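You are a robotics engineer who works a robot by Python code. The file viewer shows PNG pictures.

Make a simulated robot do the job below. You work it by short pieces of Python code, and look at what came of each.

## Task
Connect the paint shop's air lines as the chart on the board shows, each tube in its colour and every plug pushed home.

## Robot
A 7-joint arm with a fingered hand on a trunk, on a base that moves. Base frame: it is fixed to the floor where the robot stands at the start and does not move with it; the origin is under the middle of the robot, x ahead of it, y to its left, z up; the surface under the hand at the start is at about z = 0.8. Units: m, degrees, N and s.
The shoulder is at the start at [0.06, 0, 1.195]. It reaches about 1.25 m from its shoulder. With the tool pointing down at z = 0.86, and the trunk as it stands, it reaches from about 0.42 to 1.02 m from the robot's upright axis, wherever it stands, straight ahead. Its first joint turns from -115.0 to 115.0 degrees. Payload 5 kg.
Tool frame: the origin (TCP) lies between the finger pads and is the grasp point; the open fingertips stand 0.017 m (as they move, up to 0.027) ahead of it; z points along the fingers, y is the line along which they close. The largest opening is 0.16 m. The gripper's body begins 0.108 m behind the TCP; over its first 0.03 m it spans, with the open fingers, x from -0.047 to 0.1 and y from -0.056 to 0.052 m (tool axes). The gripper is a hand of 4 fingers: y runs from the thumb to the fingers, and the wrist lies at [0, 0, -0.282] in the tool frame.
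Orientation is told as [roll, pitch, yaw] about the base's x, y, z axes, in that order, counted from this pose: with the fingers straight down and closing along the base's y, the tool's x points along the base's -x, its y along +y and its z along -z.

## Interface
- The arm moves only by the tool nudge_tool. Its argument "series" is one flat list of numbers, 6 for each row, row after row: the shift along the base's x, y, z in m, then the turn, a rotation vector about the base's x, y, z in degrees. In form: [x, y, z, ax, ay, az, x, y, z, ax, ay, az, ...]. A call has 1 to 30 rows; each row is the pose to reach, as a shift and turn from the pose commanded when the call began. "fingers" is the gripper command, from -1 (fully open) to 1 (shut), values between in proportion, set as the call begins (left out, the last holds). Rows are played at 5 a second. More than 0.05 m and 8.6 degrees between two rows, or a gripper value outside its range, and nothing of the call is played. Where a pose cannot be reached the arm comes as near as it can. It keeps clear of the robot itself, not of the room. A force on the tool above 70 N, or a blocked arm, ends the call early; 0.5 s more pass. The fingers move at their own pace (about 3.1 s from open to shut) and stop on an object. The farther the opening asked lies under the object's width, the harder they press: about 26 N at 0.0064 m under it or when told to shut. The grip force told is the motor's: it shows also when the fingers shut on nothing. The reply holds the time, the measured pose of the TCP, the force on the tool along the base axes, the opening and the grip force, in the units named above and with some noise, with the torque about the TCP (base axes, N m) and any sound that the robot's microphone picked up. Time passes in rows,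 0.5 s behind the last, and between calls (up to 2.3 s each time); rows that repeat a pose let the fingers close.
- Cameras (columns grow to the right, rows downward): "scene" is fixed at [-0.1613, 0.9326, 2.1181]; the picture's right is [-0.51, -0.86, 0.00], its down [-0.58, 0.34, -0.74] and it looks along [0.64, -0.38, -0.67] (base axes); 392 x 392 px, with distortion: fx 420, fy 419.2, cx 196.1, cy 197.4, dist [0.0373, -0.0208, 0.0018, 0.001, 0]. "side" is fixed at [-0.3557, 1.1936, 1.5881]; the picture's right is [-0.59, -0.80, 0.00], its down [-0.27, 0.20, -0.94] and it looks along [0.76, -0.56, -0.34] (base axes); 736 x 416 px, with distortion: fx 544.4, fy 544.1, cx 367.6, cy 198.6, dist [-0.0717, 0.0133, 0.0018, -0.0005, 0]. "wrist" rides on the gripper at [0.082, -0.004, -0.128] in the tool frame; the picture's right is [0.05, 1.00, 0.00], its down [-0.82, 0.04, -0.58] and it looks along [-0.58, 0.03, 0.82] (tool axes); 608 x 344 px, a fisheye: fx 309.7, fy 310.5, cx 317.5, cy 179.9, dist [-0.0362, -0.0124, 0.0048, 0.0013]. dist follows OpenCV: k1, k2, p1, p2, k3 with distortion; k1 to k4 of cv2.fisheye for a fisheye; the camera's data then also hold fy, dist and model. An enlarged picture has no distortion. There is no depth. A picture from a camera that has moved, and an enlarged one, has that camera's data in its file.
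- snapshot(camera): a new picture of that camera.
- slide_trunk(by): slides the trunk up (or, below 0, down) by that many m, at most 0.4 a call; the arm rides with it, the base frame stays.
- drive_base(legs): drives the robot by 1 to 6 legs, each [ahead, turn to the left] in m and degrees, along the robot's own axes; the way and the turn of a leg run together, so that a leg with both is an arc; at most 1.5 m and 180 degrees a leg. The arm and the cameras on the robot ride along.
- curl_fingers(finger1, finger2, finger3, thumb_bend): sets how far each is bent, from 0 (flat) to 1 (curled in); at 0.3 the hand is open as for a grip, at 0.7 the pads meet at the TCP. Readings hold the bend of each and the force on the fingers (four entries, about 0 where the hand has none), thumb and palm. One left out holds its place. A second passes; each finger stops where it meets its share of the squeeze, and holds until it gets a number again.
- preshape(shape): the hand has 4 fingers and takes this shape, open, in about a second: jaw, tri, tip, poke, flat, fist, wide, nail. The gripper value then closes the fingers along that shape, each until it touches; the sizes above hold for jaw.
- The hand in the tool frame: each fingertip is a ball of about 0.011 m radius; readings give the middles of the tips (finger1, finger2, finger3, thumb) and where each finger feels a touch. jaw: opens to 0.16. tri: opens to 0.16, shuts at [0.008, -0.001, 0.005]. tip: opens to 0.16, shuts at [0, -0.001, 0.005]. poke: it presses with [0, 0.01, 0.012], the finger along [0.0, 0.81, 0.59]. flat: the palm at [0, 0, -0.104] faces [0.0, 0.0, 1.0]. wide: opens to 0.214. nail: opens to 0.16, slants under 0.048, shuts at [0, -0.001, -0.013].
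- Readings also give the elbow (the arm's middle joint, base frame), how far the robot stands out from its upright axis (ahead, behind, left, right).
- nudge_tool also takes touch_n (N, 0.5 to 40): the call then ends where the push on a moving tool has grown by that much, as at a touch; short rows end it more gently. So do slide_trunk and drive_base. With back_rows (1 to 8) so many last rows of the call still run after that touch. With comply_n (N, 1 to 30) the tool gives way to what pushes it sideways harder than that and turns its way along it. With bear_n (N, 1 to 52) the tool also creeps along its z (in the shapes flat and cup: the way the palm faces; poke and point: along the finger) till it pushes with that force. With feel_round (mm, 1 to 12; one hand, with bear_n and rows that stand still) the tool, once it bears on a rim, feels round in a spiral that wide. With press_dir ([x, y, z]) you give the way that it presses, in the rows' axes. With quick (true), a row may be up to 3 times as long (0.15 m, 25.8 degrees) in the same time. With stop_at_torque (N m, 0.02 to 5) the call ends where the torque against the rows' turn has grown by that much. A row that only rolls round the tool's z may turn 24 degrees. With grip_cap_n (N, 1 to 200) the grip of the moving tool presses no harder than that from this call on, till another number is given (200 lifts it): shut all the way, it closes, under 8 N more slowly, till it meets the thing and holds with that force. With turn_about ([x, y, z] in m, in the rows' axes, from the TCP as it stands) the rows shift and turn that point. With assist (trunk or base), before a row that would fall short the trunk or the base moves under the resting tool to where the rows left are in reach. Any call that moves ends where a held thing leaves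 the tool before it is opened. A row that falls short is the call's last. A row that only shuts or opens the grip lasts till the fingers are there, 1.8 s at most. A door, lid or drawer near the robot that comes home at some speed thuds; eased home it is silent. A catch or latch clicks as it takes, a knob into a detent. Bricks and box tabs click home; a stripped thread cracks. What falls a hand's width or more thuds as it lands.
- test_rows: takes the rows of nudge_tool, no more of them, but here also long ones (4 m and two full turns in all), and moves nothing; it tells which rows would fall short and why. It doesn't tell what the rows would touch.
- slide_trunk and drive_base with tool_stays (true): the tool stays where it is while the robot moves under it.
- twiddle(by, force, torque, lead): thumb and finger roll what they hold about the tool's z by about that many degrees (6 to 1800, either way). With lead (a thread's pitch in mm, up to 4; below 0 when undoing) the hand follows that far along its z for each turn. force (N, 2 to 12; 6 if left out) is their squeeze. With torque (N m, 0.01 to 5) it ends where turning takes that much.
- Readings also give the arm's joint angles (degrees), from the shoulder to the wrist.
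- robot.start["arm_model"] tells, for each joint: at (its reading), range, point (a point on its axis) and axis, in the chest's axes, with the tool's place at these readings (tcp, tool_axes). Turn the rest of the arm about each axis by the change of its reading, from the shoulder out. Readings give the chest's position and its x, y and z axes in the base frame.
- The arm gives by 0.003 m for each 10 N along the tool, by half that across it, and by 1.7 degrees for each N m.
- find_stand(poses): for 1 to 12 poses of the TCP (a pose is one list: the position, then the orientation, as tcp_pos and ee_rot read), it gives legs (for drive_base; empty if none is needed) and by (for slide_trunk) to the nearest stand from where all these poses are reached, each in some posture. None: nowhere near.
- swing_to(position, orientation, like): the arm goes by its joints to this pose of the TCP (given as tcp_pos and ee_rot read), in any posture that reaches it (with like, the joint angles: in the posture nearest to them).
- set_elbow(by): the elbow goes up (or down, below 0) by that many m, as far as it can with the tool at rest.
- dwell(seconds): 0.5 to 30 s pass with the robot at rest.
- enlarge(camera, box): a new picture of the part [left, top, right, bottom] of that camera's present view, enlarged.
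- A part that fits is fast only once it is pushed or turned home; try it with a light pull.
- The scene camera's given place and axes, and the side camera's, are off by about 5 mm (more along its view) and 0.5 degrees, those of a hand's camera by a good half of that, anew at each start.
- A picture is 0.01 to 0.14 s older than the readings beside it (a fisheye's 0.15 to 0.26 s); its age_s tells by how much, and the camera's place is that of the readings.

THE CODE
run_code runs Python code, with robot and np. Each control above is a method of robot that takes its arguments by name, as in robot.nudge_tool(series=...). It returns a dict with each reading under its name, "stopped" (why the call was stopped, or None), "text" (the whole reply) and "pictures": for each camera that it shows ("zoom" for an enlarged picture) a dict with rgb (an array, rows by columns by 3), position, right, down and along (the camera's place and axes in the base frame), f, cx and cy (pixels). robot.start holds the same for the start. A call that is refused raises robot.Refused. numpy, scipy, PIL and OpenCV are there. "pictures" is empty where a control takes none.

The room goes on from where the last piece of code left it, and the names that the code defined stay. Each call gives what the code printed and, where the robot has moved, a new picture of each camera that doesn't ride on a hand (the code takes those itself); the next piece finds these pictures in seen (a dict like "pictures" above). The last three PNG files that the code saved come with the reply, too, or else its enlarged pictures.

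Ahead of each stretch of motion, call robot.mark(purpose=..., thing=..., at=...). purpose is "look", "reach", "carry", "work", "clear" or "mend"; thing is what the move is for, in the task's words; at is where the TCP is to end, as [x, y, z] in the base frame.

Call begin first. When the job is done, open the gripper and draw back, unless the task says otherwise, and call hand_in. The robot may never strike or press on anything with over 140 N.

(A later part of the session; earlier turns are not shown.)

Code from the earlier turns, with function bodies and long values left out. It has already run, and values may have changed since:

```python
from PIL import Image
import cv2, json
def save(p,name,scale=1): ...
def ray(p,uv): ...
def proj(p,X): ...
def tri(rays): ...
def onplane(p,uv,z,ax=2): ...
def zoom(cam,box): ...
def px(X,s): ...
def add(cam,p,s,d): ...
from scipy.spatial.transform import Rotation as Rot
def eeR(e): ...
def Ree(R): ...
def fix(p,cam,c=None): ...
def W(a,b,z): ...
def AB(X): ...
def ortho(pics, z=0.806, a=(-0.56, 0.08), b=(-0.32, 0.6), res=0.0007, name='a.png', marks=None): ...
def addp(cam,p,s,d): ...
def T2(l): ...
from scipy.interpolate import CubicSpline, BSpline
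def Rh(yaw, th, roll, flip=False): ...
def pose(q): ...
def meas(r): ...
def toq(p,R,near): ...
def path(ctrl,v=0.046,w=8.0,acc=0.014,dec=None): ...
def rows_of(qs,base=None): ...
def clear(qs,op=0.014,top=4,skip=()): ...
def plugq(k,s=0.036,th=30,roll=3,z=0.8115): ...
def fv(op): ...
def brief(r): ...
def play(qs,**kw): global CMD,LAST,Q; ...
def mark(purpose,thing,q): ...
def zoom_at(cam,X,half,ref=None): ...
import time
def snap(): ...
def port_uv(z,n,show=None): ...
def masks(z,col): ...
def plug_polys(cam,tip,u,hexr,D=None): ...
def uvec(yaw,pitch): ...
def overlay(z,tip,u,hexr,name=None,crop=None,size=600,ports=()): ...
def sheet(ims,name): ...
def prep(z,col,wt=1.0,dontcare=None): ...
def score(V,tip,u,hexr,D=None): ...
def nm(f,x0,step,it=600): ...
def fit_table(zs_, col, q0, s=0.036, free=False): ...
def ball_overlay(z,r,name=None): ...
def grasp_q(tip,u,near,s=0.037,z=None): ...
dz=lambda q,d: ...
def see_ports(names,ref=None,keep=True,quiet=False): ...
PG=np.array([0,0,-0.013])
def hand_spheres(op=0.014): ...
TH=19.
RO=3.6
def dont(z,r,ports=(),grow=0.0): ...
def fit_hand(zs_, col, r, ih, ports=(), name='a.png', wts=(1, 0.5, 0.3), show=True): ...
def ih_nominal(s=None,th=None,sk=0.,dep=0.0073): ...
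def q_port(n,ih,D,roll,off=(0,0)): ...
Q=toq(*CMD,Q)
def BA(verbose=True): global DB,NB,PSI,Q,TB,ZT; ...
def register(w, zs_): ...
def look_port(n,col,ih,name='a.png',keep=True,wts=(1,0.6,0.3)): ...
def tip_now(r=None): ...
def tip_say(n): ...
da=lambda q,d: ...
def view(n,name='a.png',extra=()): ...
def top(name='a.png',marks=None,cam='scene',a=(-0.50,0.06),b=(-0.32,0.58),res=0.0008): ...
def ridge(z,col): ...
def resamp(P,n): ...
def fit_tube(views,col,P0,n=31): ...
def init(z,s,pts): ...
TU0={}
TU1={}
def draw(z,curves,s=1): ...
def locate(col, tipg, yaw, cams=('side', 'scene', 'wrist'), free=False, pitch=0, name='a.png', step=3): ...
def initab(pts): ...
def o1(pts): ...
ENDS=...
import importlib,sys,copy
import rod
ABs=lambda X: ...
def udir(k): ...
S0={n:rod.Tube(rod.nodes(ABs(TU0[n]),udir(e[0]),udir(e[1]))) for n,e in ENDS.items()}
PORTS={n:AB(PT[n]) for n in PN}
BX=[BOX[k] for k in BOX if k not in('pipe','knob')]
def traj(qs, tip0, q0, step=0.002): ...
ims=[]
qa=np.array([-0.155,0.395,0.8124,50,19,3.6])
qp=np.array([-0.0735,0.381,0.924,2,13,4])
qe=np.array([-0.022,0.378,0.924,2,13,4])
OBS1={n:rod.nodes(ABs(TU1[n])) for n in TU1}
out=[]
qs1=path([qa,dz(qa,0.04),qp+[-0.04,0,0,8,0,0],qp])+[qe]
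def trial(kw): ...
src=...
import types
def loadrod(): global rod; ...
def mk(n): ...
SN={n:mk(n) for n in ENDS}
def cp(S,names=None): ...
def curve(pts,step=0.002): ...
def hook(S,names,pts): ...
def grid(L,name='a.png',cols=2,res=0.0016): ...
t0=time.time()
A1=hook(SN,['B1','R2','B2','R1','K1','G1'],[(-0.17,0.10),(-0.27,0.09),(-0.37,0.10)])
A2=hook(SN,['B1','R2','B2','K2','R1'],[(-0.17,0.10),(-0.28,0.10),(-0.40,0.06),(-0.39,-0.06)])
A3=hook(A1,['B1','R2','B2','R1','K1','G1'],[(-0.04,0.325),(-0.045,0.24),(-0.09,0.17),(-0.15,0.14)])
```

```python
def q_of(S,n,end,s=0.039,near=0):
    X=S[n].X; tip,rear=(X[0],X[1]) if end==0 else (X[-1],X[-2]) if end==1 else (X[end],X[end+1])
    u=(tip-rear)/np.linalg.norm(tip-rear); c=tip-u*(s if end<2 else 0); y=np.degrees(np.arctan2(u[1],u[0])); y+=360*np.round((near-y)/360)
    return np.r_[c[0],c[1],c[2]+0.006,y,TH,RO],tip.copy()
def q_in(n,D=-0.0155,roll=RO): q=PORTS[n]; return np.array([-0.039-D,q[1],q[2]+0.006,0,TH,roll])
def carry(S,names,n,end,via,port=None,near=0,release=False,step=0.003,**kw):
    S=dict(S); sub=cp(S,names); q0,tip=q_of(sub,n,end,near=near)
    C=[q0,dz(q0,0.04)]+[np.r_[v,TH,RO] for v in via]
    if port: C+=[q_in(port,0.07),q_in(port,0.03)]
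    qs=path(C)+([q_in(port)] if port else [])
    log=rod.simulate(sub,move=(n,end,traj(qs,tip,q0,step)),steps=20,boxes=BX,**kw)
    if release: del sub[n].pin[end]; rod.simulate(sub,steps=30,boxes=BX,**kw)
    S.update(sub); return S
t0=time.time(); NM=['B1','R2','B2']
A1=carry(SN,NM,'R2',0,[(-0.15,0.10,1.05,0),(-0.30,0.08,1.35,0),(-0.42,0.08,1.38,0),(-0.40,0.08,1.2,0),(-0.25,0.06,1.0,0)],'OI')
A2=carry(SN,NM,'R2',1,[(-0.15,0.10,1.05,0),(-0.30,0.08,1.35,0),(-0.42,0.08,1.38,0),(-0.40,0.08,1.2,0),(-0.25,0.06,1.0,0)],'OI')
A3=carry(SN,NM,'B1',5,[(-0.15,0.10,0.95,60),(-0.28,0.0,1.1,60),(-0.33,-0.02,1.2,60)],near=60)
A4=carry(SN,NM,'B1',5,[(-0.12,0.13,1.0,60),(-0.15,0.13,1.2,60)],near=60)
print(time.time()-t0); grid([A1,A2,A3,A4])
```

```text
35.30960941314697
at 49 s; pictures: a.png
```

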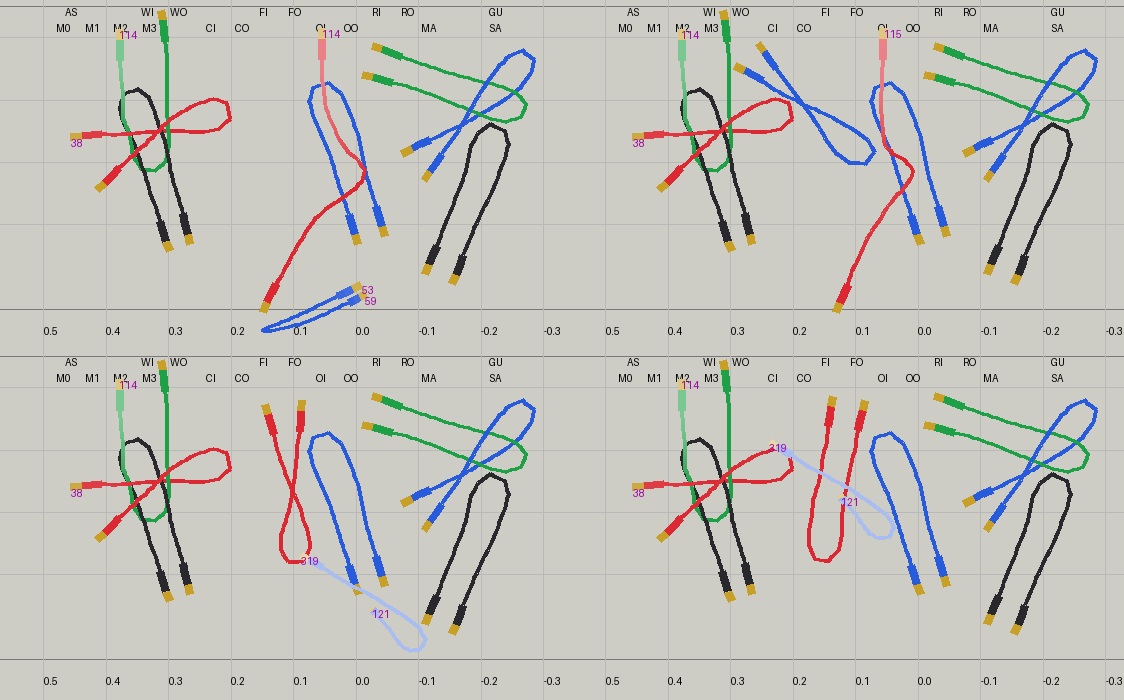

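```python
src=src.replace("ks=1500.; kc=150.;","ks=4000.; kc=900.;"); loadrod()
S0={n:mk(n) for n in ENDS}; out=[]
for EI,lp in((2.2e-3,0.17),(3e-3,0.3),(1.5e-3,0.15)):
    for mu,mt in((0.4,0.4),(0.6,0.6),(0.7,0.45),(0.9,0.7)):
        kw=dict(EI=EI,lp=lp,mu=mu,mt=mt); S,e=trial(kw); out.append((sum(e),kw,S)); print(kw,np.round(e,1))
out.sort(key=lambda o:o[0]); KW=out[0][1]
SN={n:mk(n) for n in ENDS}
for n in TU1:
    X=rod.nodes(ABs(TU1[n]),np.array([1.,0,0]) if n=='G1' else None)
    if n=='G1': X[-1]=[0.0414,0.317,0.806]
    SN[n].set(X)
SN['G1'].hold(0); rod.simulate(SN,steps=10,boxes=BX)
A1=carry(SN,NM,'R2',1,[(-0.12,0.08,1.05,0),(-0.2,0.08,1.35,0)])
A2=carry(SN,NM,'B1',5,[(-0.15,0.10,0.9,60),(-0.26,0.0,1.0,60),(-0.30,-0.02,1.2,60)],near=60)
A3=carry(SN,NM,'B1',5,[(-0.2,0.08,0.85,60),(-0.30,-0.03,0.88,60),(-0.33,-0.06,1.15,60)],near=60)
A4=carry(SN,NM,'B1',5,[(-0.12,0.13,1.0,60),(-0.15,0.13,1.2,60)],near=60)
grid([A1,A2,A3,A4],res=0.002)
```

```text
{'EI': 0.0022, 'lp': 0.17, 'mu': 0.4, 'mt': 0.4} [26.5 30.6 32.3]
{'EI': 0.0022, 'lp': 0.17, 'mu': 0.6, 'mt': 0.6} [19.  27.3 37.8]
{'EI': 0.0022, 'lp': 0.17, 'mu': 0.7, 'mt': 0.45} [37.8 55.1 49.5]
{'EI': 0.0022, 'lp': 0.17, 'mu': 0.9, 'mt': 0.7} [20.3 23.  44.9]
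{'EI': 0.003, 'lp': 0.3, 'mu': 0.4, 'mt': 0.4} [20.4 33.4 33.3]
{'EI': 0.003, 'lp': 0.3, 'mu': 0.6, 'mt': 0.6} [14.3 32.2 25. ]
{'EI': 0.003, 'lp': 0.3, 'mu': 0.7, 'mt': 0.45} [37.3 69.5 43.4]
{'EI': 0.003, 'lp': 0.3, 'mu': 0.9, 'mt': 0.7} [23.3 25.6 68.9]
{'EI': 0.0015, 'lp': 0.15, 'mu': 0.4, 'mt': 0.4} [28.  25.7 39. ]
{'EI': 0.0015, 'lp': 0.15, 'mu': 0.6, 'mt': 0.6} [17.4 22.4 39.3]
{'EI': 0.0015, 'lp': 0.15, 'mu': 0.7, 'mt': 0.45} [47.3 75.6 61.3]
{'EI': 0.0015, 'lp': 0.15, 'mu': 0.9, 'mt': 0.7} [35.4 73.4 54.1]
at 49 s; pictures: a.png
```

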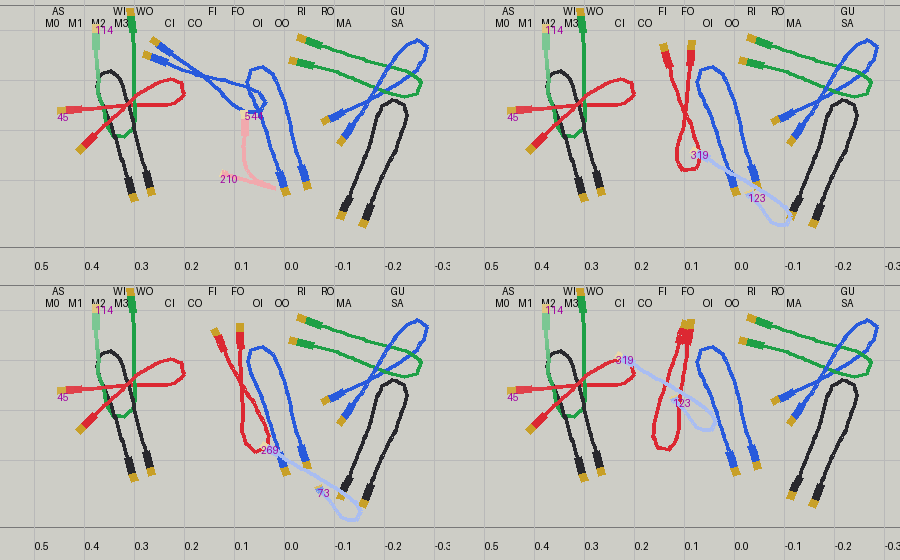

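```python
KW=dict(EI=2.6e-3,lp=0.23,mu=0.6,mt=0.6); src=src.replace("EI=2.2e-3,mu=0.55,mt=0.55,lp=0.17","EI=2.6e-3,mu=0.6,mt=0.6,lp=0.23"); 
def hand_spheres(op=0.014):
    S=[]
    def seg(n,a,b,r,k=5):
        for s in np.linspace(0,1,k): S.append((n,np.array(a)*(1-s)+np.array(b)*s,r))
    for x,n in((0.03,'f1'),(-0.03,'f3')): seg(n,(x,0.122,-0.0125),(x,0.107,-0.031),0.0105,3); seg(n,(x,0.107,-0.031),(x,0.04,-0.11),0.012,9)
    for sg,n,r,z in((1,'f2',0.0105,-0.012),(-1,'th',0.012,-0.0137)):
        h=op/2+r; j1=(0,sg*(h+0.024),z-0.007); j2=(0,sg*(h+0.050),-0.050)
        seg(n+'tip',(0,sg*h,z),j1,r,4); seg(n,j1,j2,r+0.001,6); seg(n,j2,(0,sg*0.04,-0.11),0.014,6)
    for x in(-0.035,0,0.035):
        for y in(-0.042,0,0.042):
            for z in(-0.118,-0.14,-0.16): S.append(('body',np.array([x,y,z]),0.015))
    S.append(('cam',np.array([0.086,-0.004,-0.13]),0.022))
    seg('wrist',(0,0,-0.18),(0,0,-0.23),0.036,3); S.append(('wrist',np.array([0,0,-0.282]),0.062))
    return [s[0] for s in S],np.array([s[1] for s in S]),np.array([s[2] for s in S])
def tclear(qs,S,own=None,op=0.02,top=6):
    nm_,C,r=hand_spheres(op); best={}
    for q in np.atleast_2d(qs):
        p,R=pose(q); X=ABs(p+C@R.T)
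        for n,t in S.items():
            s=np.linspace(0,21,127); Y=np.stack([np.interp(s,np.arange(22),t.X[:,j]) for j in range(3)],1); e=np.minimum(s,21-s); rr=np.where(e<0.32,0.004,np.where(e<0.9,0.0067,0.003))
            keep=np.ones(127,bool) if not own or own[0]!=n else (s>1.6 if own[1]==0 else s<19.4 if own[1]==1 else np.abs(s-own[1])>1.5)
            D=np.linalg.norm(X[:,None]-Y[keep],axis=2)-r[:,None]-rr[keep]
            for j in range(len(X)):
                k=(nm_[j],n); i=D[j].argmin()
                if D[j,i]<best.get(k,(0.012,))[0]: best[k]=(D[j,i],s[keep][i])
    return ', '.join('%s-%s[%.0f] %.0f'%(k[0],k[1],v[1],v[0]*1e3) for k,v in sorted(best.items(),key=lambda kv:kv[1][0])[:top])
def zpinch(th,ro): # pinch height with the thumb's nail on the table
    R=Rh(0,th,ro); return 0.7998-(R@(np.array([0.0075,-0.021,-0.0016])-PG))[2]-0.0003
def pick_q(S,n,end,th=19,ro=3.6,near=0,side=0.,s=0.039):
    q,_=q_of(S,n,end,s=s,near=near); q[2]=zpinch(th,ro); q[4]=th; q[5]=ro; y=np.radians(q[3]); q[0]-=side*np.sin(y); q[1]+=side*np.cos(y); return q
print(zpinch(19.8,2.7))
for n,e,near in(('B1',1,40),('B1',0,60),('R2',0,0),('R2',1,0),('G2',0,70),('G2',1,70),('R1',1,130),('K1',0,-180),('K1',1,-180),('B2',0,-160),('B2',1,-160)):
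    for ro in(4,8,12):
        q=pick_q(SN,n,e,19,ro,near); print(ENDS[n][e],ro,tclear(q,SN,(n,e),top=5),'||',clear(q,0.02,4))
```

```text
0.8137410830755575
B1b 4 f1-K1[7] -10, f1-R1[16] -8, f2tip-B1[1] -6, f1-G1[15] -4, f2-B1[1] 2 || body-portCO -4@0, thtip-table 1@0, f1-table 2@0, f2tip-table 4@0
B1b 8 f1-K1[7] -6, f1-R1[16] -5, f2tip-B1[1] -2, f1-G1[15] 3, f2-B1[1] 5 || body-portCO -8@0, body-blkCF 1@0, thtip-table 1@0, th-table 3@0
B1b 12 f2tip-B1[1] -0, f1-R1[16] 0, f1-K1[7] 4, f2-B1[1] 9, f1-G1[15] 10 || body-portCO -12@0, body-blkCF -3@0, thtip-table 1@0, th-table 1@0
B1a 4 thtip-B1[20] -9, th-B1[20] -3, f2-R1[14] -0, f3-R1[17] 1, f2tip-R1[14] 1 || th-bowlCF -5@0, thtip-table 1@0, f1-table 2@0, body-portCI 2@0
B1a 8 thtip-B1[20] -10, th-B1[20] -4, f2-R1[14] 2, f2tip-R1[14] 3, f1-K1[5] 7 || th-bowlCF -7@0, body-portCI -4@0, thtip-table 1@0, th-table 3@0
B1a 12 thtip-B1[20] -11, th-B1[20] -5, f2-R1[14] 6, f2tip-R1[14] 7 || body-portCI -11@0, wrist-portFI -9@0, th-bowlCF -8@0, body-blkCF -2@0
R2a 4 th-R2[20] -8, thtip-R2[20] -7, f1-R1[13] 1, f3-B1[1] 8 || thtip-table 1@0, f1-table 2@0, f2tip-table 4@0, th-table 5@0
R2a 8 th-R2[20] -10, thtip-R2[20] -9, f1-R1[13] 2 || thtip-table 1@0, th-table 3@0, f2tip-table 7@0, f1-table 12@0
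R2a 12 th-R2[20] -11, thtip-R2[20] -10, f1-R1[13] 8 || thtip-table 1@0, th-table 1@0, f2tip-table 10@0, f2-table 20@0
R2b 4 f1-B1[19] -6, f2-R2[1] -1, th-B2[11] -1, thtip-B2[11] -0, f2tip-R2[1] 0 || thtip-table 1@0, f1-table 2@0, f3-bowlCF 3@0, f2tip-table 4@0
R2b 8 th-B2[11] -2, thtip-B2[11] -1, f2-R2[1] 3, f1-B1[19] 4, f2tip-R2[1] 4 || thtip-table 1@0, f3-bowlCF 3@0, th-table 3@0, f2tip-table 7@0
R2b 12 th-B2[11] -4, thtip-B2[11] -3, f2tip-R2[1] 7, f2-R2[1] 8 || thtip-table 1@0, th-table 1@0, f3-bowlCF 3@0, f2tip-table 10@0
G2a 4 f2-G2[20] -1, f2tip-G2[20] -0 || th-blkMA -18@0, body-portMA -17@0, body-blkMA -15@0, th-portMA -11@0
G2a 8 f2-G2[20] 3, f2tip-G2[20] 4 || body-blkMA -20@0, th-blkMA -19@0, wrist-blkGU -15@0, body-portMA -11@0
G2a 12 f2tip-G2[20] 7, f2-G2[20] 8 || wrist-blkGU -30@0, body-blkMA -27@0, th-blkMA -22@0, wrist-portGU -10@0
G2b 4 th-G2[1] -8, thtip-G2[1] -7 || thtip-table 1@0, f1-table 2@0, f2tip-table 4@0, th-table 5@0
G2b 8 th-G2[1] -9, thtip-G2[1] -8 || thtip-table 1@0, th-table 3@0, f2tip-table 7@0, body-portMA 11@0
G2b 12 th-G2[1] -11, thtip-G2[1] -10 || thtip-table 1@0, th-table 1@0, wrist-blkRE 2@0, body-blkMA 3@0
R1b 4 th-R1[0] -17, f1-K1[1] -7 || thtip-table 1@0, f1-table 2@0, f2tip-table 4@0, th-table 5@0
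R1b 8 th-R1[0] -16, f1-K1[1] 1 || thtip-table 1@0, th-table 3@0, f2tip-table 7@0, f1-table 12@0
R1b 12 th-R1[0] -13, f1-K1[1] 10 || thtip-table 1@0, th-table 1@0, f2tip-table 10@0, f2-table 20@0
K1a 4 thtip-K1[20] -8, th-K1[20] -6 || thtip-table 1@0, f1-table 2@0, f2tip-table 4@0, th-table 5@0
K1a 8 thtip-K1[20] -10, th-K1[20] -8 || thtip-table 1@0, th-table 3@0, f2tip-table 7@0, f1-table 12@0
K1a 12 thtip-K1[20] -11, th-K1[20] -10 || thtip-table 1@0, th-table 1@0, f2tip-table 10@0, f2-table 20@0
K1b 4 f2tip-K1[1] -3, f2-K1[1] -1 || thtip-table 1@0, f1-table 2@0, f2tip-table 4@0, th-table 5@0
K1b 8 f2tip-K1[1] 1, f2-K1[1] 3 || thtip-table 1@0, th-table 3@0, f2tip-table 7@0, f1-table 12@0
K1b 12 f2tip-K1[1] 5, f2-K1[1] 7 || thtip-table 1@0, th-table 1@0, f2tip-table 10@0, f2-table 20@0
B2a 4 f1-B3[21] -5, f2-B2[20] -2, f2tip-B2[20] -1 || thtip-table 1@0, f1-table 2@0, f2tip-table 4@0, th-table 5@0
B2a 8 f2tip-B2[20] 2, f2-B2[20] 3, f1-B3[21] 3 || thtip-table 1@0, th-table 3@0, f2tip-table 7@0, f1-table 12@0
B2a 12 f2tip-B2[20] 6, f2-B2[20] 7 || thtip-table 1@0, th-table 1@0, f2tip-table 10@0, f2-table 20@0
B2b 4 th-B2[1] -8, thtip-B2[1] -7, f1-B3[20] 3 || thtip-table 1@0, f1-table 2@0, f2tip-table 4@0, th-table 5@0
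B2b 8 th-B2[1] -9, thtip-B2[1] -8, f1-B3[20] 10 || thtip-table 1@0, th-table 3@0, f2tip-table 7@0, f1-table 12@0
B2b 12 th-B2[1] -11, thtip-B2[1] -10 || thtip-table 1@0, th-table 1@0, f2tip-table 10@0, f2-table 20@0
at 49 s; pictures: none, as the robot has not moved
```

```python
loadrod()
SN={n:mk(n) for n in ENDS}
for n in TU1:
    X=rod.nodes(ABs(TU1[n]),np.array([1.,0,0]) if n=='G1' else None)
    if n=='G1': X[-1]=[0.0414,0.317,0.806]
    SN[n].set(X)
SN['G1'].hold(0); SOBS=cp(SN); rod.simulate(SN,steps=10,boxes=BX)
Cb=ABs(TU0['B1'])
for i in(6,7,8,9,12):
    d=Cb[i-1]-Cb[i+1]; y=np.degrees(np.arctan2(d[1],d[0]))
    q=np.r_[Cb[i,:2],Cb[i,2]+0.003,y,5,5]; print(i,q,tclear(q,SOBS,('B1',1+i*15.2/24),op=0.016),'||',clear(q,0.016,3))
NM=['B1','R2','B2','K2','B3']
def park(via):
    S=dict(SN); sub=cp(S,NM); q0,tip=q_of(sub,'B1',5,near=60); q0[2]-=0.003
    qs=path([q0,dz(q0,0.03)]+[np.r_[v,TH,RO] for v in via])
    rod.simulate(sub,move=('B1',5,traj(qs,tip,q0,0.003)),steps=15,boxes=BX); del sub['B1'].pin[5]; rod.simulate(sub,steps=30,boxes=BX); S.update(sub); return S
up_=[(-0.15,0.10,0.9,60),(-0.25,0.02,1.0,65),(-0.31,0.0,1.13,75)]
A1=park(up_+[(-0.36,0.02,1.1,80),(-0.36,0.03,0.9,80),(-0.31,0.03,0.85,72),(-0.30,0.03,0.822,68)])
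A2=park(up_+[(-0.36,0.02,1.1,80),(-0.37,0.03,0.9,80),(-0.36,0.03,0.85,70),(-0.30,0.03,0.85,60),(-0.30,0.03,0.822,60)])
A3=park(up_+[(-0.33,0.02,1.1,85),(-0.32,0.03,0.9,90),(-0.33,0.04,0.85,100),(-0.36,0.04,0.822,105)])
A4=park(up_+[(-0.36,0.04,1.1,90),(-0.39,0.08,0.95,90),(-0.37,0.08,0.86,90),(-0.32,0.07,0.84,85),(-0.32,0.07,0.822,85)])
grid([A1,A2,A3,A4],res=0.002)
```

```text
6 [-0.1068  0.1666  0.8183 65.6014  5.      5.    ] f2tip-B1[16] -1, th-R2[1] 3, thtip-R2[1] 4 || thtip-table 5@0, f2tip-table 8@0, th-table 9@0
7 [-0.1137  0.1517  0.82   63.115   5.      5.    ] f2tip-B1[16] -0, th-R2[1] 0, thtip-R2[2] 1 || thtip-table 7@0, f2tip-table 10@0, th-table 11@0
8 [-0.1218  0.1371  0.8206 59.3762  5.      5.    ] thtip-R2[2] -3, f2tip-B1[15] 2, th-R2[2] 4, f2-B1[14] 9 || thtip-table 8@0, f2tip-table 11@0, th-table 11@0
9 [-0.1307  0.1229  0.8201 58.3587  5.      5.    ] thtip-R2[3] -5, th-R2[19] 1, f2tip-B1[14] 4, f2-B1[14] 6 || thtip-table 7@0, f2tip-table 10@0, th-table 11@0
12 [-0.1575  0.0829  0.8203 45.4694  5.      5.    ] f2tip-R2[6] -6, thtip-B2[8] 3, f2-B1[12] 7, f2tip-B1[12] 8, th-B2[8] 10, f2-R2[6] 11 || thtip-table 7@0, f2tip-table 10@0, th-table 11@0
at 49 s; pictures: a.png
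```

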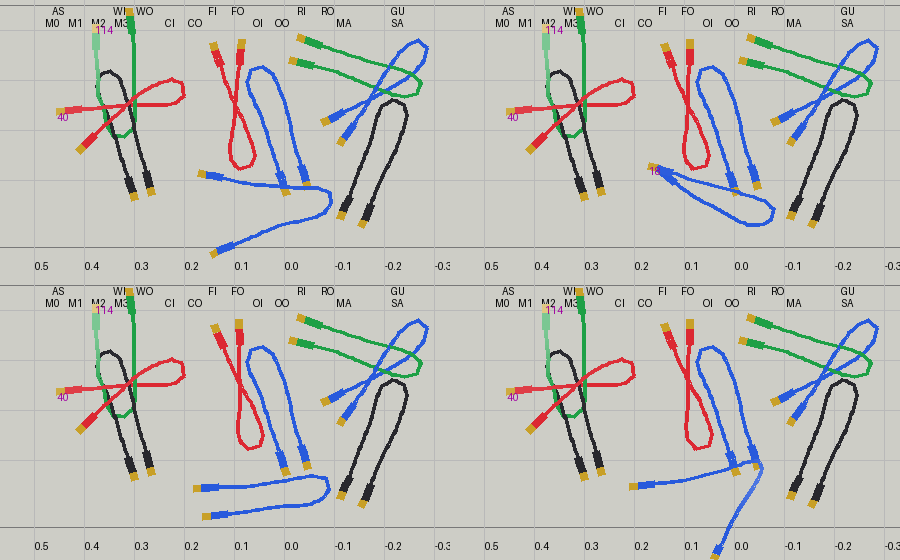

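```python
g=np.array([-0.110,0.159,0.8188,64,5,5]); hov=dz(g,0.025)
qs=path([Q,(Q+hov)/2+[0,0,0.02,10,0,0],dz(hov,0.04),hov],v=0.04,acc=0.01); print(len(qs),clear(qs),tclear(qs[-6:],SOBS))
mark('reach','blue tube',g)
r=play(qs+[hov],fingers=fv(0.018))
w=snap(); zw=zoom_at('wrist',W(*g[:3]),110,w)
im=ball_overlay(zw,r)
for X in (TU0['B1'],TU0['R2']):
    for p in proj(fix(zw,'wrist'),X): cv2.circle(im,tuple(np.round(p).astype(int).tolist()),2,(255,255,0),-1)
cv2.circle(im,tuple(np.round(proj(fix(zw,'wrist'),W(g[0],g[1],0.816))).astype(int).tolist()),5,(255,0,255),1)
save(dict(rgb=im),'a.png',1.2)
```

```text
13  
t 52.6 stop: None | q [-0.1116  0.1577  0.8452] [64.1  4.9  5.3] | F(a,b,z) [0.4 0.3 0.3] | op 0.0172 grip 0.1 | J [-9.4, 59.4, 27.4, 84.6, -24.2, 43.2, -127.1]
    joints allow a turn about the tool's z of: [360.0, -70.0]
at 53 s; pictures: scene, side, a.png
```

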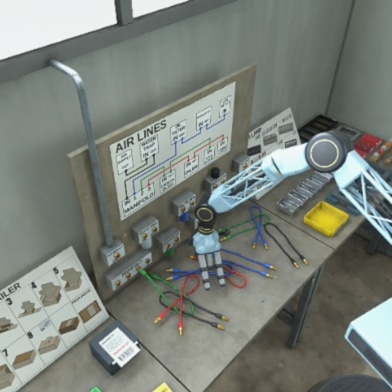

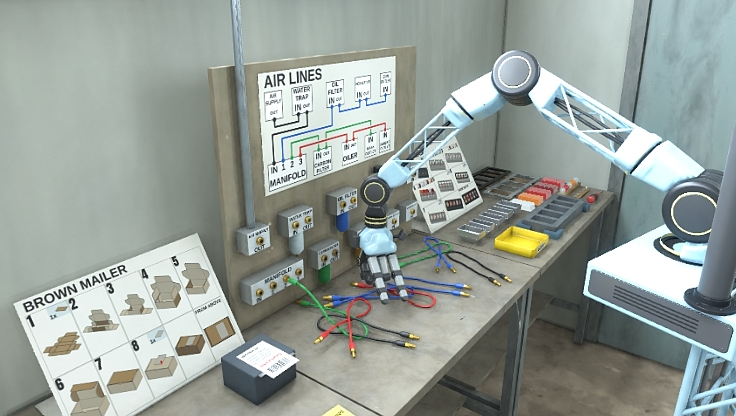

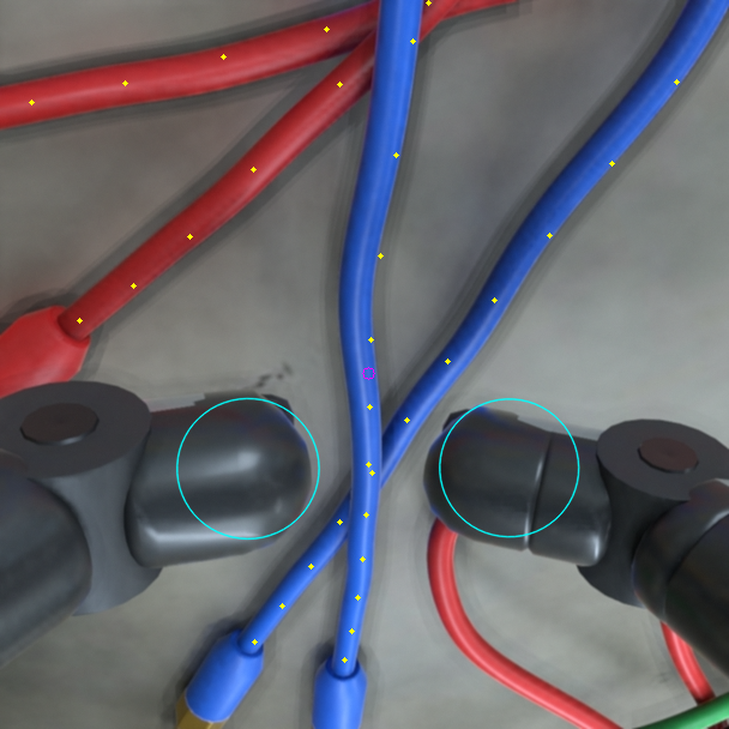

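```python
g=np.array([-0.1125,0.1505,0.8192,63,5,5])
r=play(path([Q,dz(g,0.012),g],v=0.008,acc=0.004)); print(r['finger forces'])
r=play([g]*3,fingers=1.0); print(r['finger forces'],r['fingertips'])
w=snap(); zw=zoom_at('wrist',W(*g[:3]),90,w); save(zw,'a.png')
```

```text
t 54.1 stop: None | q [-0.112   0.1492  0.8193] [63.2  5.1  5.2] | F(a,b,z) [-0.3 -0.4  1.1] | op 0.0172 grip 0.0 | J [-9.8, 60.9, 25.5, 84.8, -23.5, 40.8, -127.3]
    joints allow a turn about the tool's z of: [360.0, -70.0]
[0.0, 0.1, 0.1, 0.1, 0.1, 0.0]
t 55.9 stop: None | q [-0.1119  0.1493  0.8193] [63.2  5.1  5.2] | F(a,b,z) [0.6 0.9 0.6] | op 0.0 grip 26.0 | J [-9.8, 60.9, 25.5, 84.8, -23.5, 40.8, -127.3]
    mean force: [0.24, -0.07, 0.58]
    joints allow a turn about the tool's z of: [360.0, -70.0]
[0.0, 0.0, 0.1, 0.0, 0.0, 0.0] [[0.0297, 0.1119, -0.0035], [-0.0006, 0.0054, -0.0121], [-0.0296, 0.1136, -0.0058], [0.0002, -0.0124, -0.0141]]
at 56 s; pictures: scene, side, a.png
```

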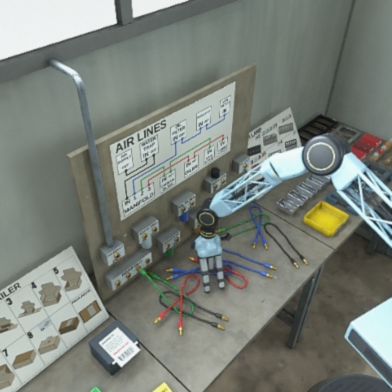

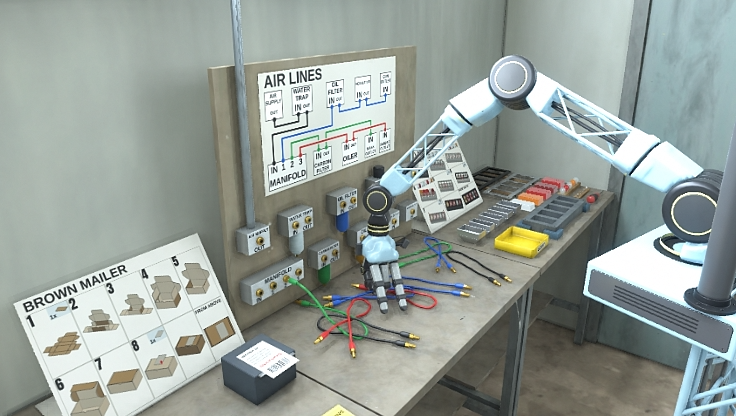

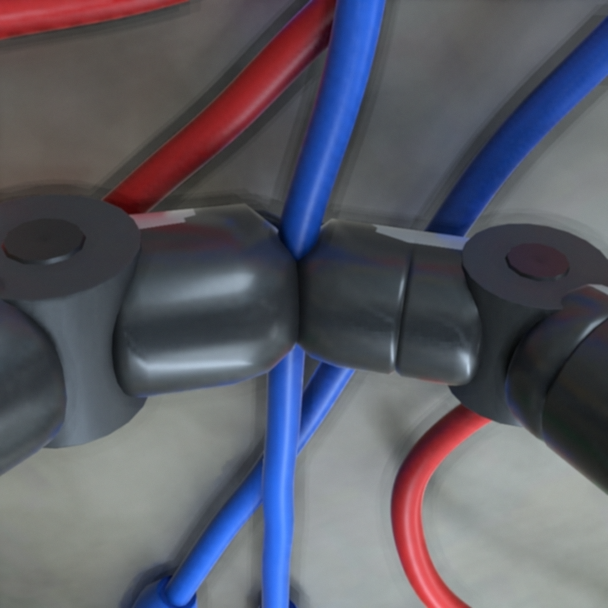

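```python
mark('carry','blue tube',np.array([-0.36,0.04,0.822,100,5,5]))
g2=g+np.array([-0.008,-0.008,0.03,0,0,0])
r=play(path([g,g2],v=0.01,acc=0.005)); print(r['finger forces'],r['fingertips'])
w=snap(); zw=zoom_at('wrist',W(*g2[:3]),110,w); zs=zoom_at('side',W(*g[:3]),70); sheet([zw['rgb'],zs['rgb']],'a.png')
```

```text
t 57.9 stop: None | q [-0.1195  0.1422  0.8497] [63.1  5.   5.2] | F(a,b,z) [ 0.   0.8 -1.4] | op 0.0 grip 26.4 | J [-8.5, 57.8, 26.4, 87.2, -23.1, 41.8, -127.5]
    joints allow a turn about the tool's z of: [360.0, -70.0]
[0.1, 0.0, 0.1, 0.0, 0.0, 0.0] [[0.0297, 0.0975, 0.0042], [-0.0006, 0.0054, -0.0121], [-0.0297, 0.0951, 0.0045], [0.0002, -0.0124, -0.0141]]
at 58 s; pictures: scene, side, a.png
```

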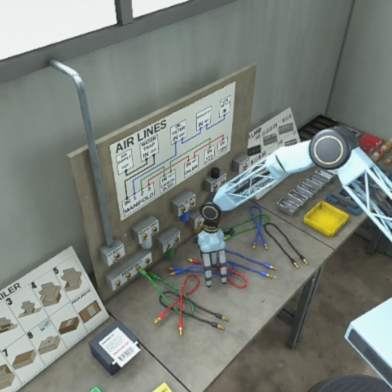

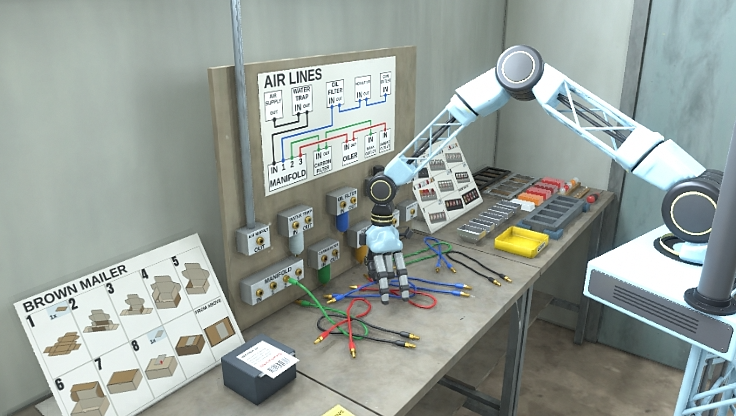

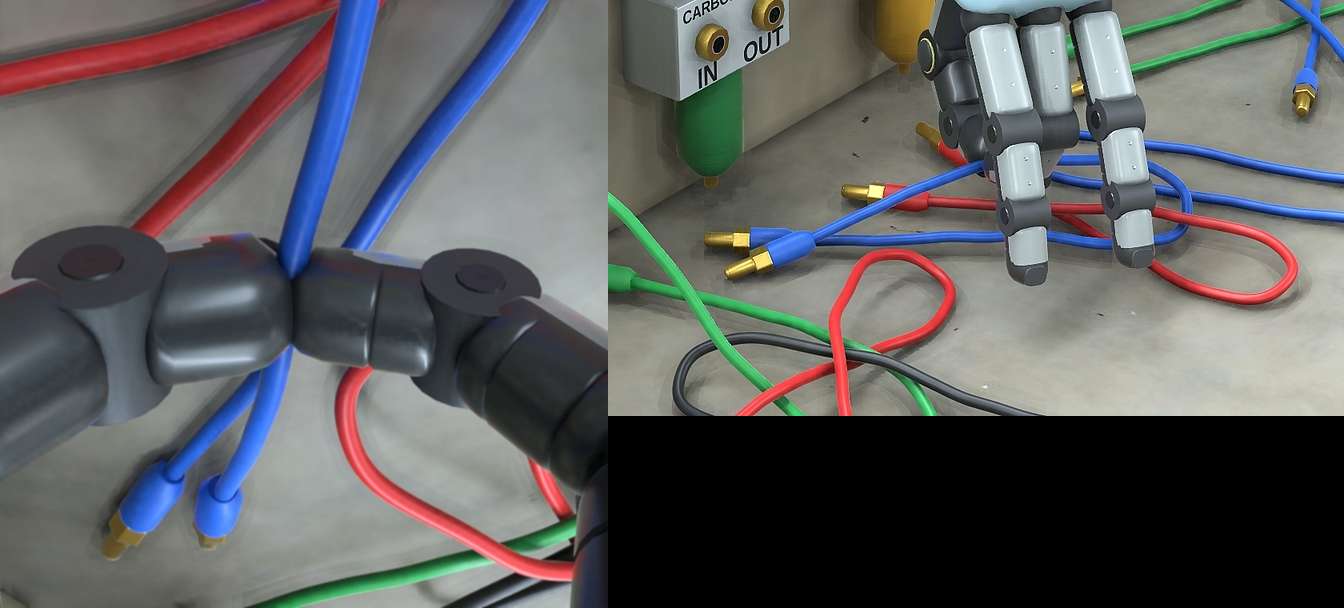

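```python
hang=np.array([-0.315,0.02,1.10,82,5,5])
qs=path([Q,[-0.16,0.10,0.91,63,5,5],[-0.25,0.02,1.0,68,5,5],[-0.30,0.0,1.09,76,5,5],hang],v=0.028,acc=0.006); print(len(qs),robot.test_rows(series=rows_of(qs))['text'][:200])
r=play(qs)
zs=zoom('side',[300,190,560,390]); zc=zoom('scene',[165,190,325,350]); sheet([zs['rgb'],cv2.resize(zc['rgb'],(520,520))],'a.png')
```

```text
17 every row is in reach
fingertips at the last pose, as now bent (base frame): [[0.471, 0.14, 1.09], [0.558, 0.181, 1.1], [0.465, 0.2, 1.094], [0.576, 0.184, 1.101]]
t 61.7 stop: None | q [-0.315   0.0193  1.1   ] [82.1  5.   5.2] | F(a,b,z) [ 0.4  0.7 -0.4] | op 0.0 grip 25.8 | J [20.2, 23.6, 44.8, 116.3, -13.0, 51.1, -156.6]
    joints allow a turn about the tool's z of: [360.0, -60.0]
at 62 s; pictures: scene, side, a.png
```

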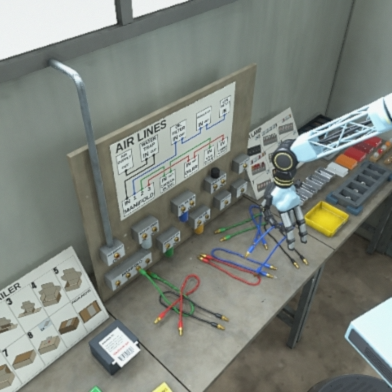

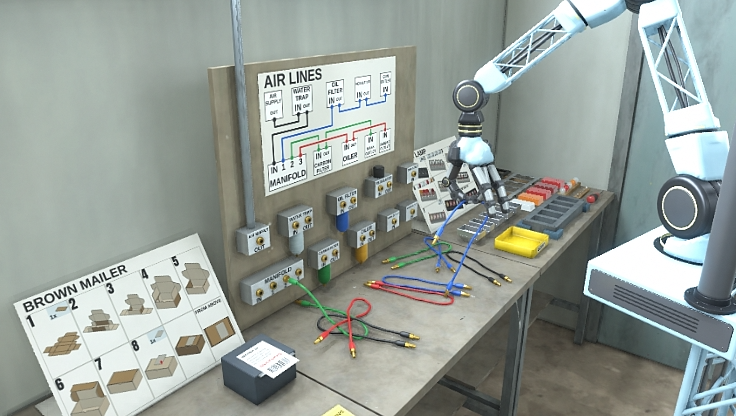

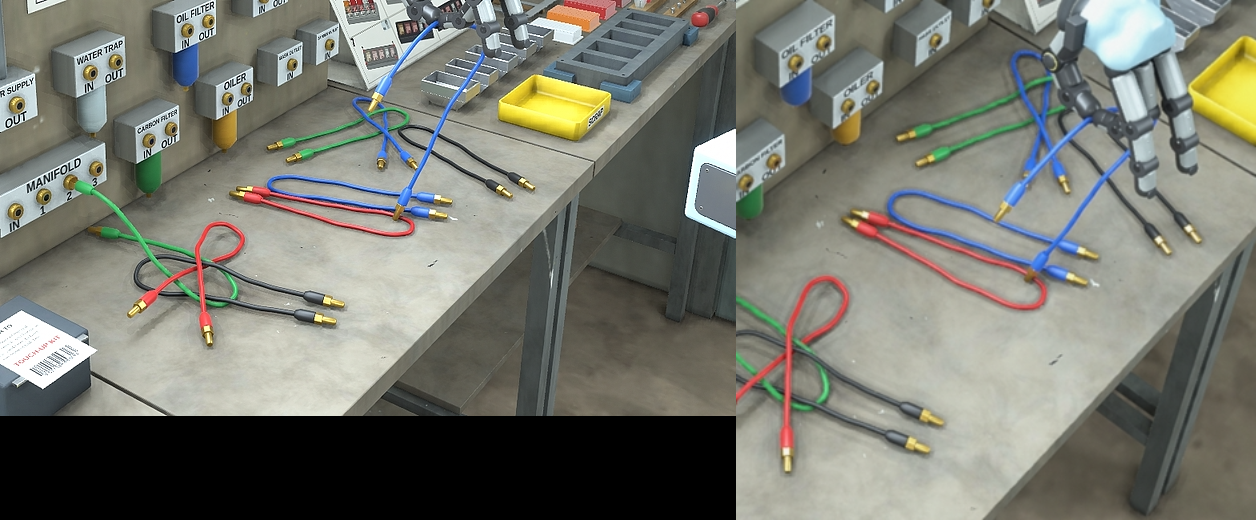

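```python
def zz(cam,box): z=zoom(cam,box); z['cam']=cam; return z
cs=zz('side',[345,190,545,303]); cc=zz('scene',[190,185,310,305]); save(cs,'a.png',1.6); save(cc,'b.png',2.4)
w=snap(); save(w,'c.png',1.5)
```

```text
at 64 s; pictures: a.png, b.png, c.png
```

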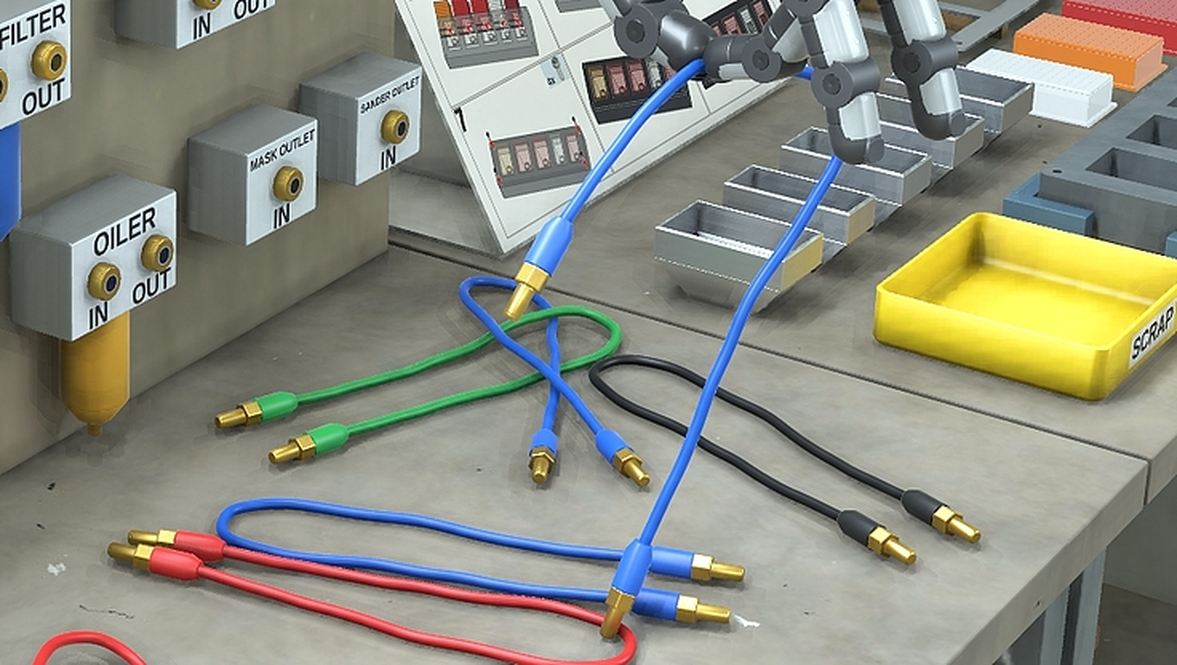

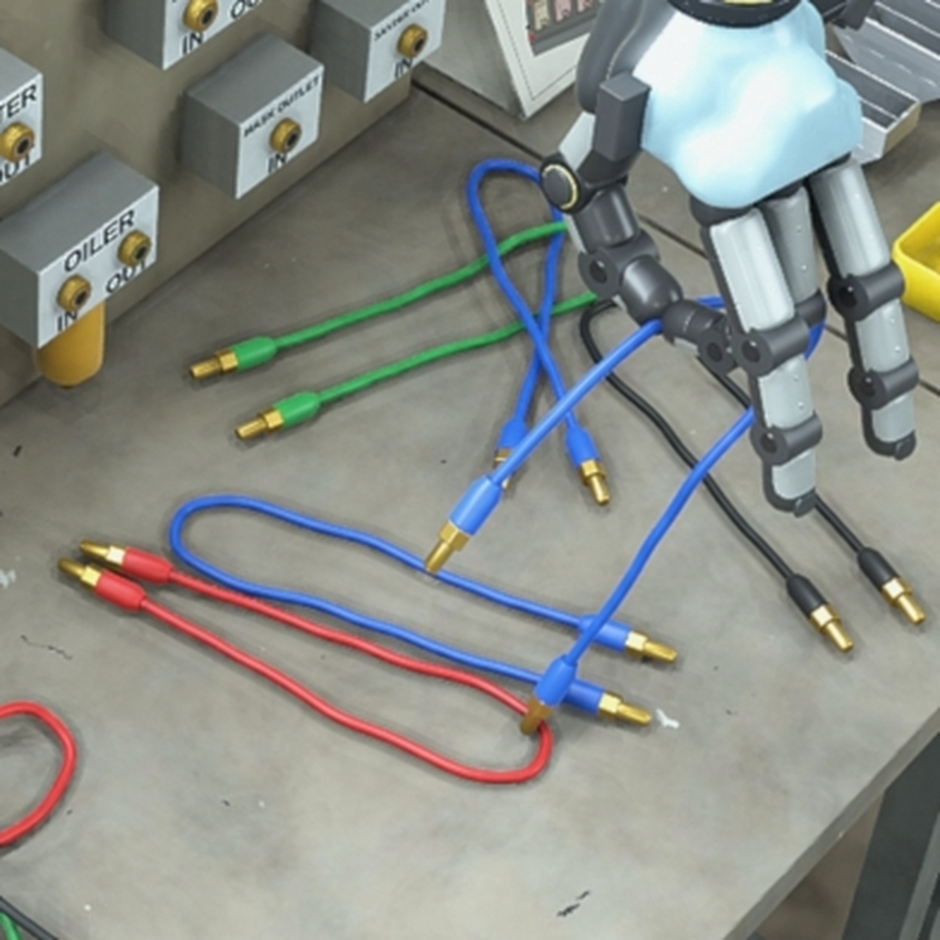

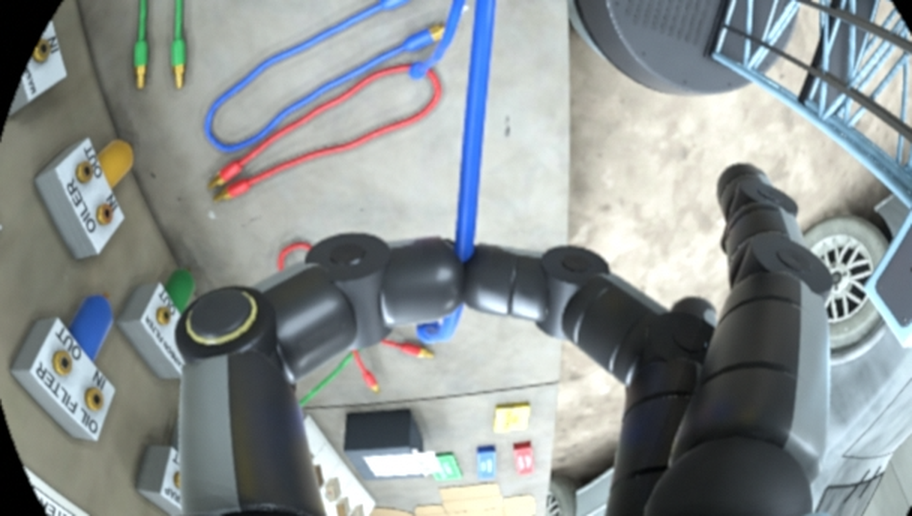

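```python
H={}
for n,a_,b_ in(('tipA',(513,316),(431,568)),('rearA',(563,220),(490,484)),('tipB',(609,634),(530,727)),('rearB',(641,543),(566,663)),('mid',(760,285),(700,472))):
    H[n],e=T2([('side',cs,1.6,a_),('scene',cc,2.4,b_)]); print(n,H[n],e)
TUr=fit_tube([cc,cs],'R',init(cc,2.4,[(143,601,7),(220,648),(290,688),(350,725),(410,750),(470,774),(520,775),(546,740),(515,703),(460,676),(400,661),(330,632),(250,603),(172,574,7)]))
qg=np.array([-0.1125,0.1505,0.8192,63,5,5])
def hang_state(kw,node=5):
    S={'B1':copy.deepcopy(SOBS['B1'])}; tip=S['B1'].X[node].copy()
    rod.simulate(S,move=('B1',node,traj(path([qg,dz(qg,0.05),hang+[0,0,0.03,0,0,0],hang]),tip,qg,0.004)),steps=60,boxes=BX,**kw); return S
for EI,lp in((1.5e-3,0.15),(2.6e-3,0.23),(2e-3,0.3),(2.6e-3,0.5),(1.2e-3,0.25),(4e-3,0.8)):
    S=hang_state(dict(EI=EI,lp=lp)); X=S['B1'].X; print(EI,lp,[(X[i]-H[n]).round(3) for i,n in((0,'tipA'),(1,'rearA'),(-1,'tipB'),(-2,'rearB'))])
```

```text
tipA [-0.2853  0.1368  1.0055] [0.0002 0.0002]
rearA [-0.2922  0.1093  1.0436] [0.0004 0.0004]
tipB [-0.2887  0.0352  0.8008] [0.0004 0.0004]
rearB [-0.297   0.0248  0.8486] [0.0001 0.0001]
mid [-0.3278 -0.0156  0.9778] [0.0018 0.0018]
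R length 0.455 z mm [7, 5, 4, 3, 3, 3, 3, 3, 3, 3, 4, 3, 3, 3, 3, 4, 5, 5, 4, 3, 3, 3, 3, 3, 3, 3, 3, 3, 3, 4, 7]
0.0015 0.15 [array([-0.014,  0.007,  0.003]), array([-0.012, -0.001, -0.   ]), array([-0.053, -0.028,  0.005]), array([-0.049, -0.026,  0.006])]
0.0026 0.23 [array([-0.013,  0.013,  0.011]), array([-0.011,  0.002,  0.005]), array([-0.049, -0.025,  0.031]), array([-0.047, -0.023,  0.032])]
0.002 0.3 [array([-0.016, -0.006, -0.011]), array([-0.013, -0.008, -0.008]), array([-0.048, -0.033,  0.005]), array([-0.045, -0.03 ,  0.006])]
0.0026 0.5 [array([-0.018, -0.015, -0.019]), array([-0.014, -0.013, -0.014]), array([-0.042, -0.033,  0.005]), array([-0.041, -0.031,  0.006])]
0.0012 0.25 [array([-0.019, -0.021, -0.023]), array([-0.014, -0.016, -0.017]), array([0.004, 0.006, 0.005]), array([-0.006, -0.001,  0.001])]
0.004 0.8 [array([-0.018, -0.016, -0.02 ]), array([-0.014, -0.013, -0.014]), array([-0.054, -0.044,  0.005]), array([-0.05 , -0.039,  0.007])]
at 64 s; pictures: none, as the robot has not moved
```

```python
src=src.replace("EI=2.6e-3,mu=0.6,mt=0.6,lp=0.23","EI=1.6e-3,mu=0.6,mt=0.6,lp=0.19"); loadrod()
SN['R2']=rod.Tube(SOBS['R2'].X.copy()); SN['R2'].Q0=SOBS['R2'].Q0.copy()
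X=rod.nodes(ABs(TUr)); SN['R2'].set(X)
# the red hairpin lies flipped: turn its frames half round
SN['R2'].R=rod.frames(X)@np.diag([-1.,-1,1]); 
k0=np.sum(Rot.from_matrix(SN['R2'].Q0).as_rotvec()[:,0]); F=rod.frames(X); k1=np.sum(Rot.from_matrix(np.swapaxes(F[:-1],1,2)@F[1:]).as_rotvec()[:,0]); print(k0,k1)
if k0*k1>0: SN['R2'].R=F
lift=np.array([-0.315,0.03,1.17,82,5,5])
def lay(via,kw={}):
    S=dict(SN); sub=cp(S,['K1','R1','G1']); sub['B1']=copy.deepcopy(SOBS['B1']); tip=sub['B1'].X[5].copy(); one={'B1':sub['B1']}
    rod.simulate(one,move=('B1',5,traj(path([qg,dz(qg,0.05),lift]),tip,qg,0.005)),steps=10,boxes=BX,**kw)
    qs=path([lift]+[np.r_[v,5,8] for v in via]); tip=sub['B1'].X[5].copy()
    rod.simulate(sub,move=('B1',5,traj(qs,tip,lift,0.003)),steps=15,boxes=BX,**kw); del sub['B1'].pin[5]; rod.simulate(sub,steps=30,boxes=BX,**kw); S.update(sub); return S
V1=[(-0.35,0.3,1.18,85),(-0.36,0.52,1.17,88),(-0.37,0.48,1.05,88),(-0.37,0.37,0.97,88),(-0.36,0.32,0.90,85),(-0.35,0.35,0.85,80),(-0.345,0.355,0.828,78)]
V2=[(-0.33,0.3,1.18,85),(-0.34,0.47,1.17,88),(-0.35,0.44,1.05,88),(-0.35,0.36,0.95,88),(-0.345,0.34,0.88,82),(-0.34,0.35,0.828,75)]
grid([lay(V1),lay(V2),lay(V1,dict(EI=1.2e-3,mu=0.9)),lay(V2,dict(EI=2.2e-3,mu=0.4))],res=0.002)
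```

```text
-3.6619804125774653 3.3010821796345358
at 64 s; pictures: a.png
```

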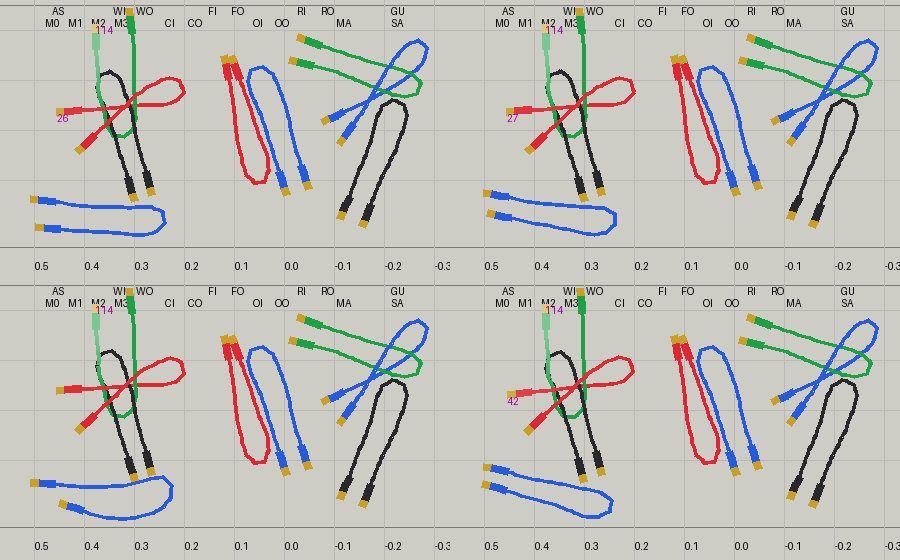

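```python
mark('carry','blue tube',np.array([-0.335,0.355,0.826,78,5,8]))
mid=np.array([-0.355,0.40,0.99,86,5,6])
qs=path([Q,[-0.31,0.03,1.20,82,5,5],[-0.33,0.28,1.21,84,5,5],[-0.345,0.53,1.20,86,5,6],[-0.355,0.49,1.07,86,5,6],mid],v=0.034,acc=0.007); print(len(qs),robot.test_rows(series=rows_of(qs))['text'][:60])
r=play(qs)
zs=zoom('side',[270,260,530,416]); zc=zoom('scene',[140,250,282,392]); sheet([zs['rgb'],cv2.resize(zc['rgb'],(520,520))],'a.png')
```

```text
26 every row is in reach
fingertips at the last pose, as now be
t 69.2 stop: None | q [-0.356   0.4002  0.9898] [85.8  4.9  6.1] | F(a,b,z) [ 0.6 -0.4 -0.5] | op 0.0 grip 26.3 | J [-22.5, 42.1, 41.2, 104.9, -26.5, 45.1, -116.3]
    joints allow a turn about the tool's z of: [360.0, -80.0]
at 69 s; pictures: scene, side, a.png
```

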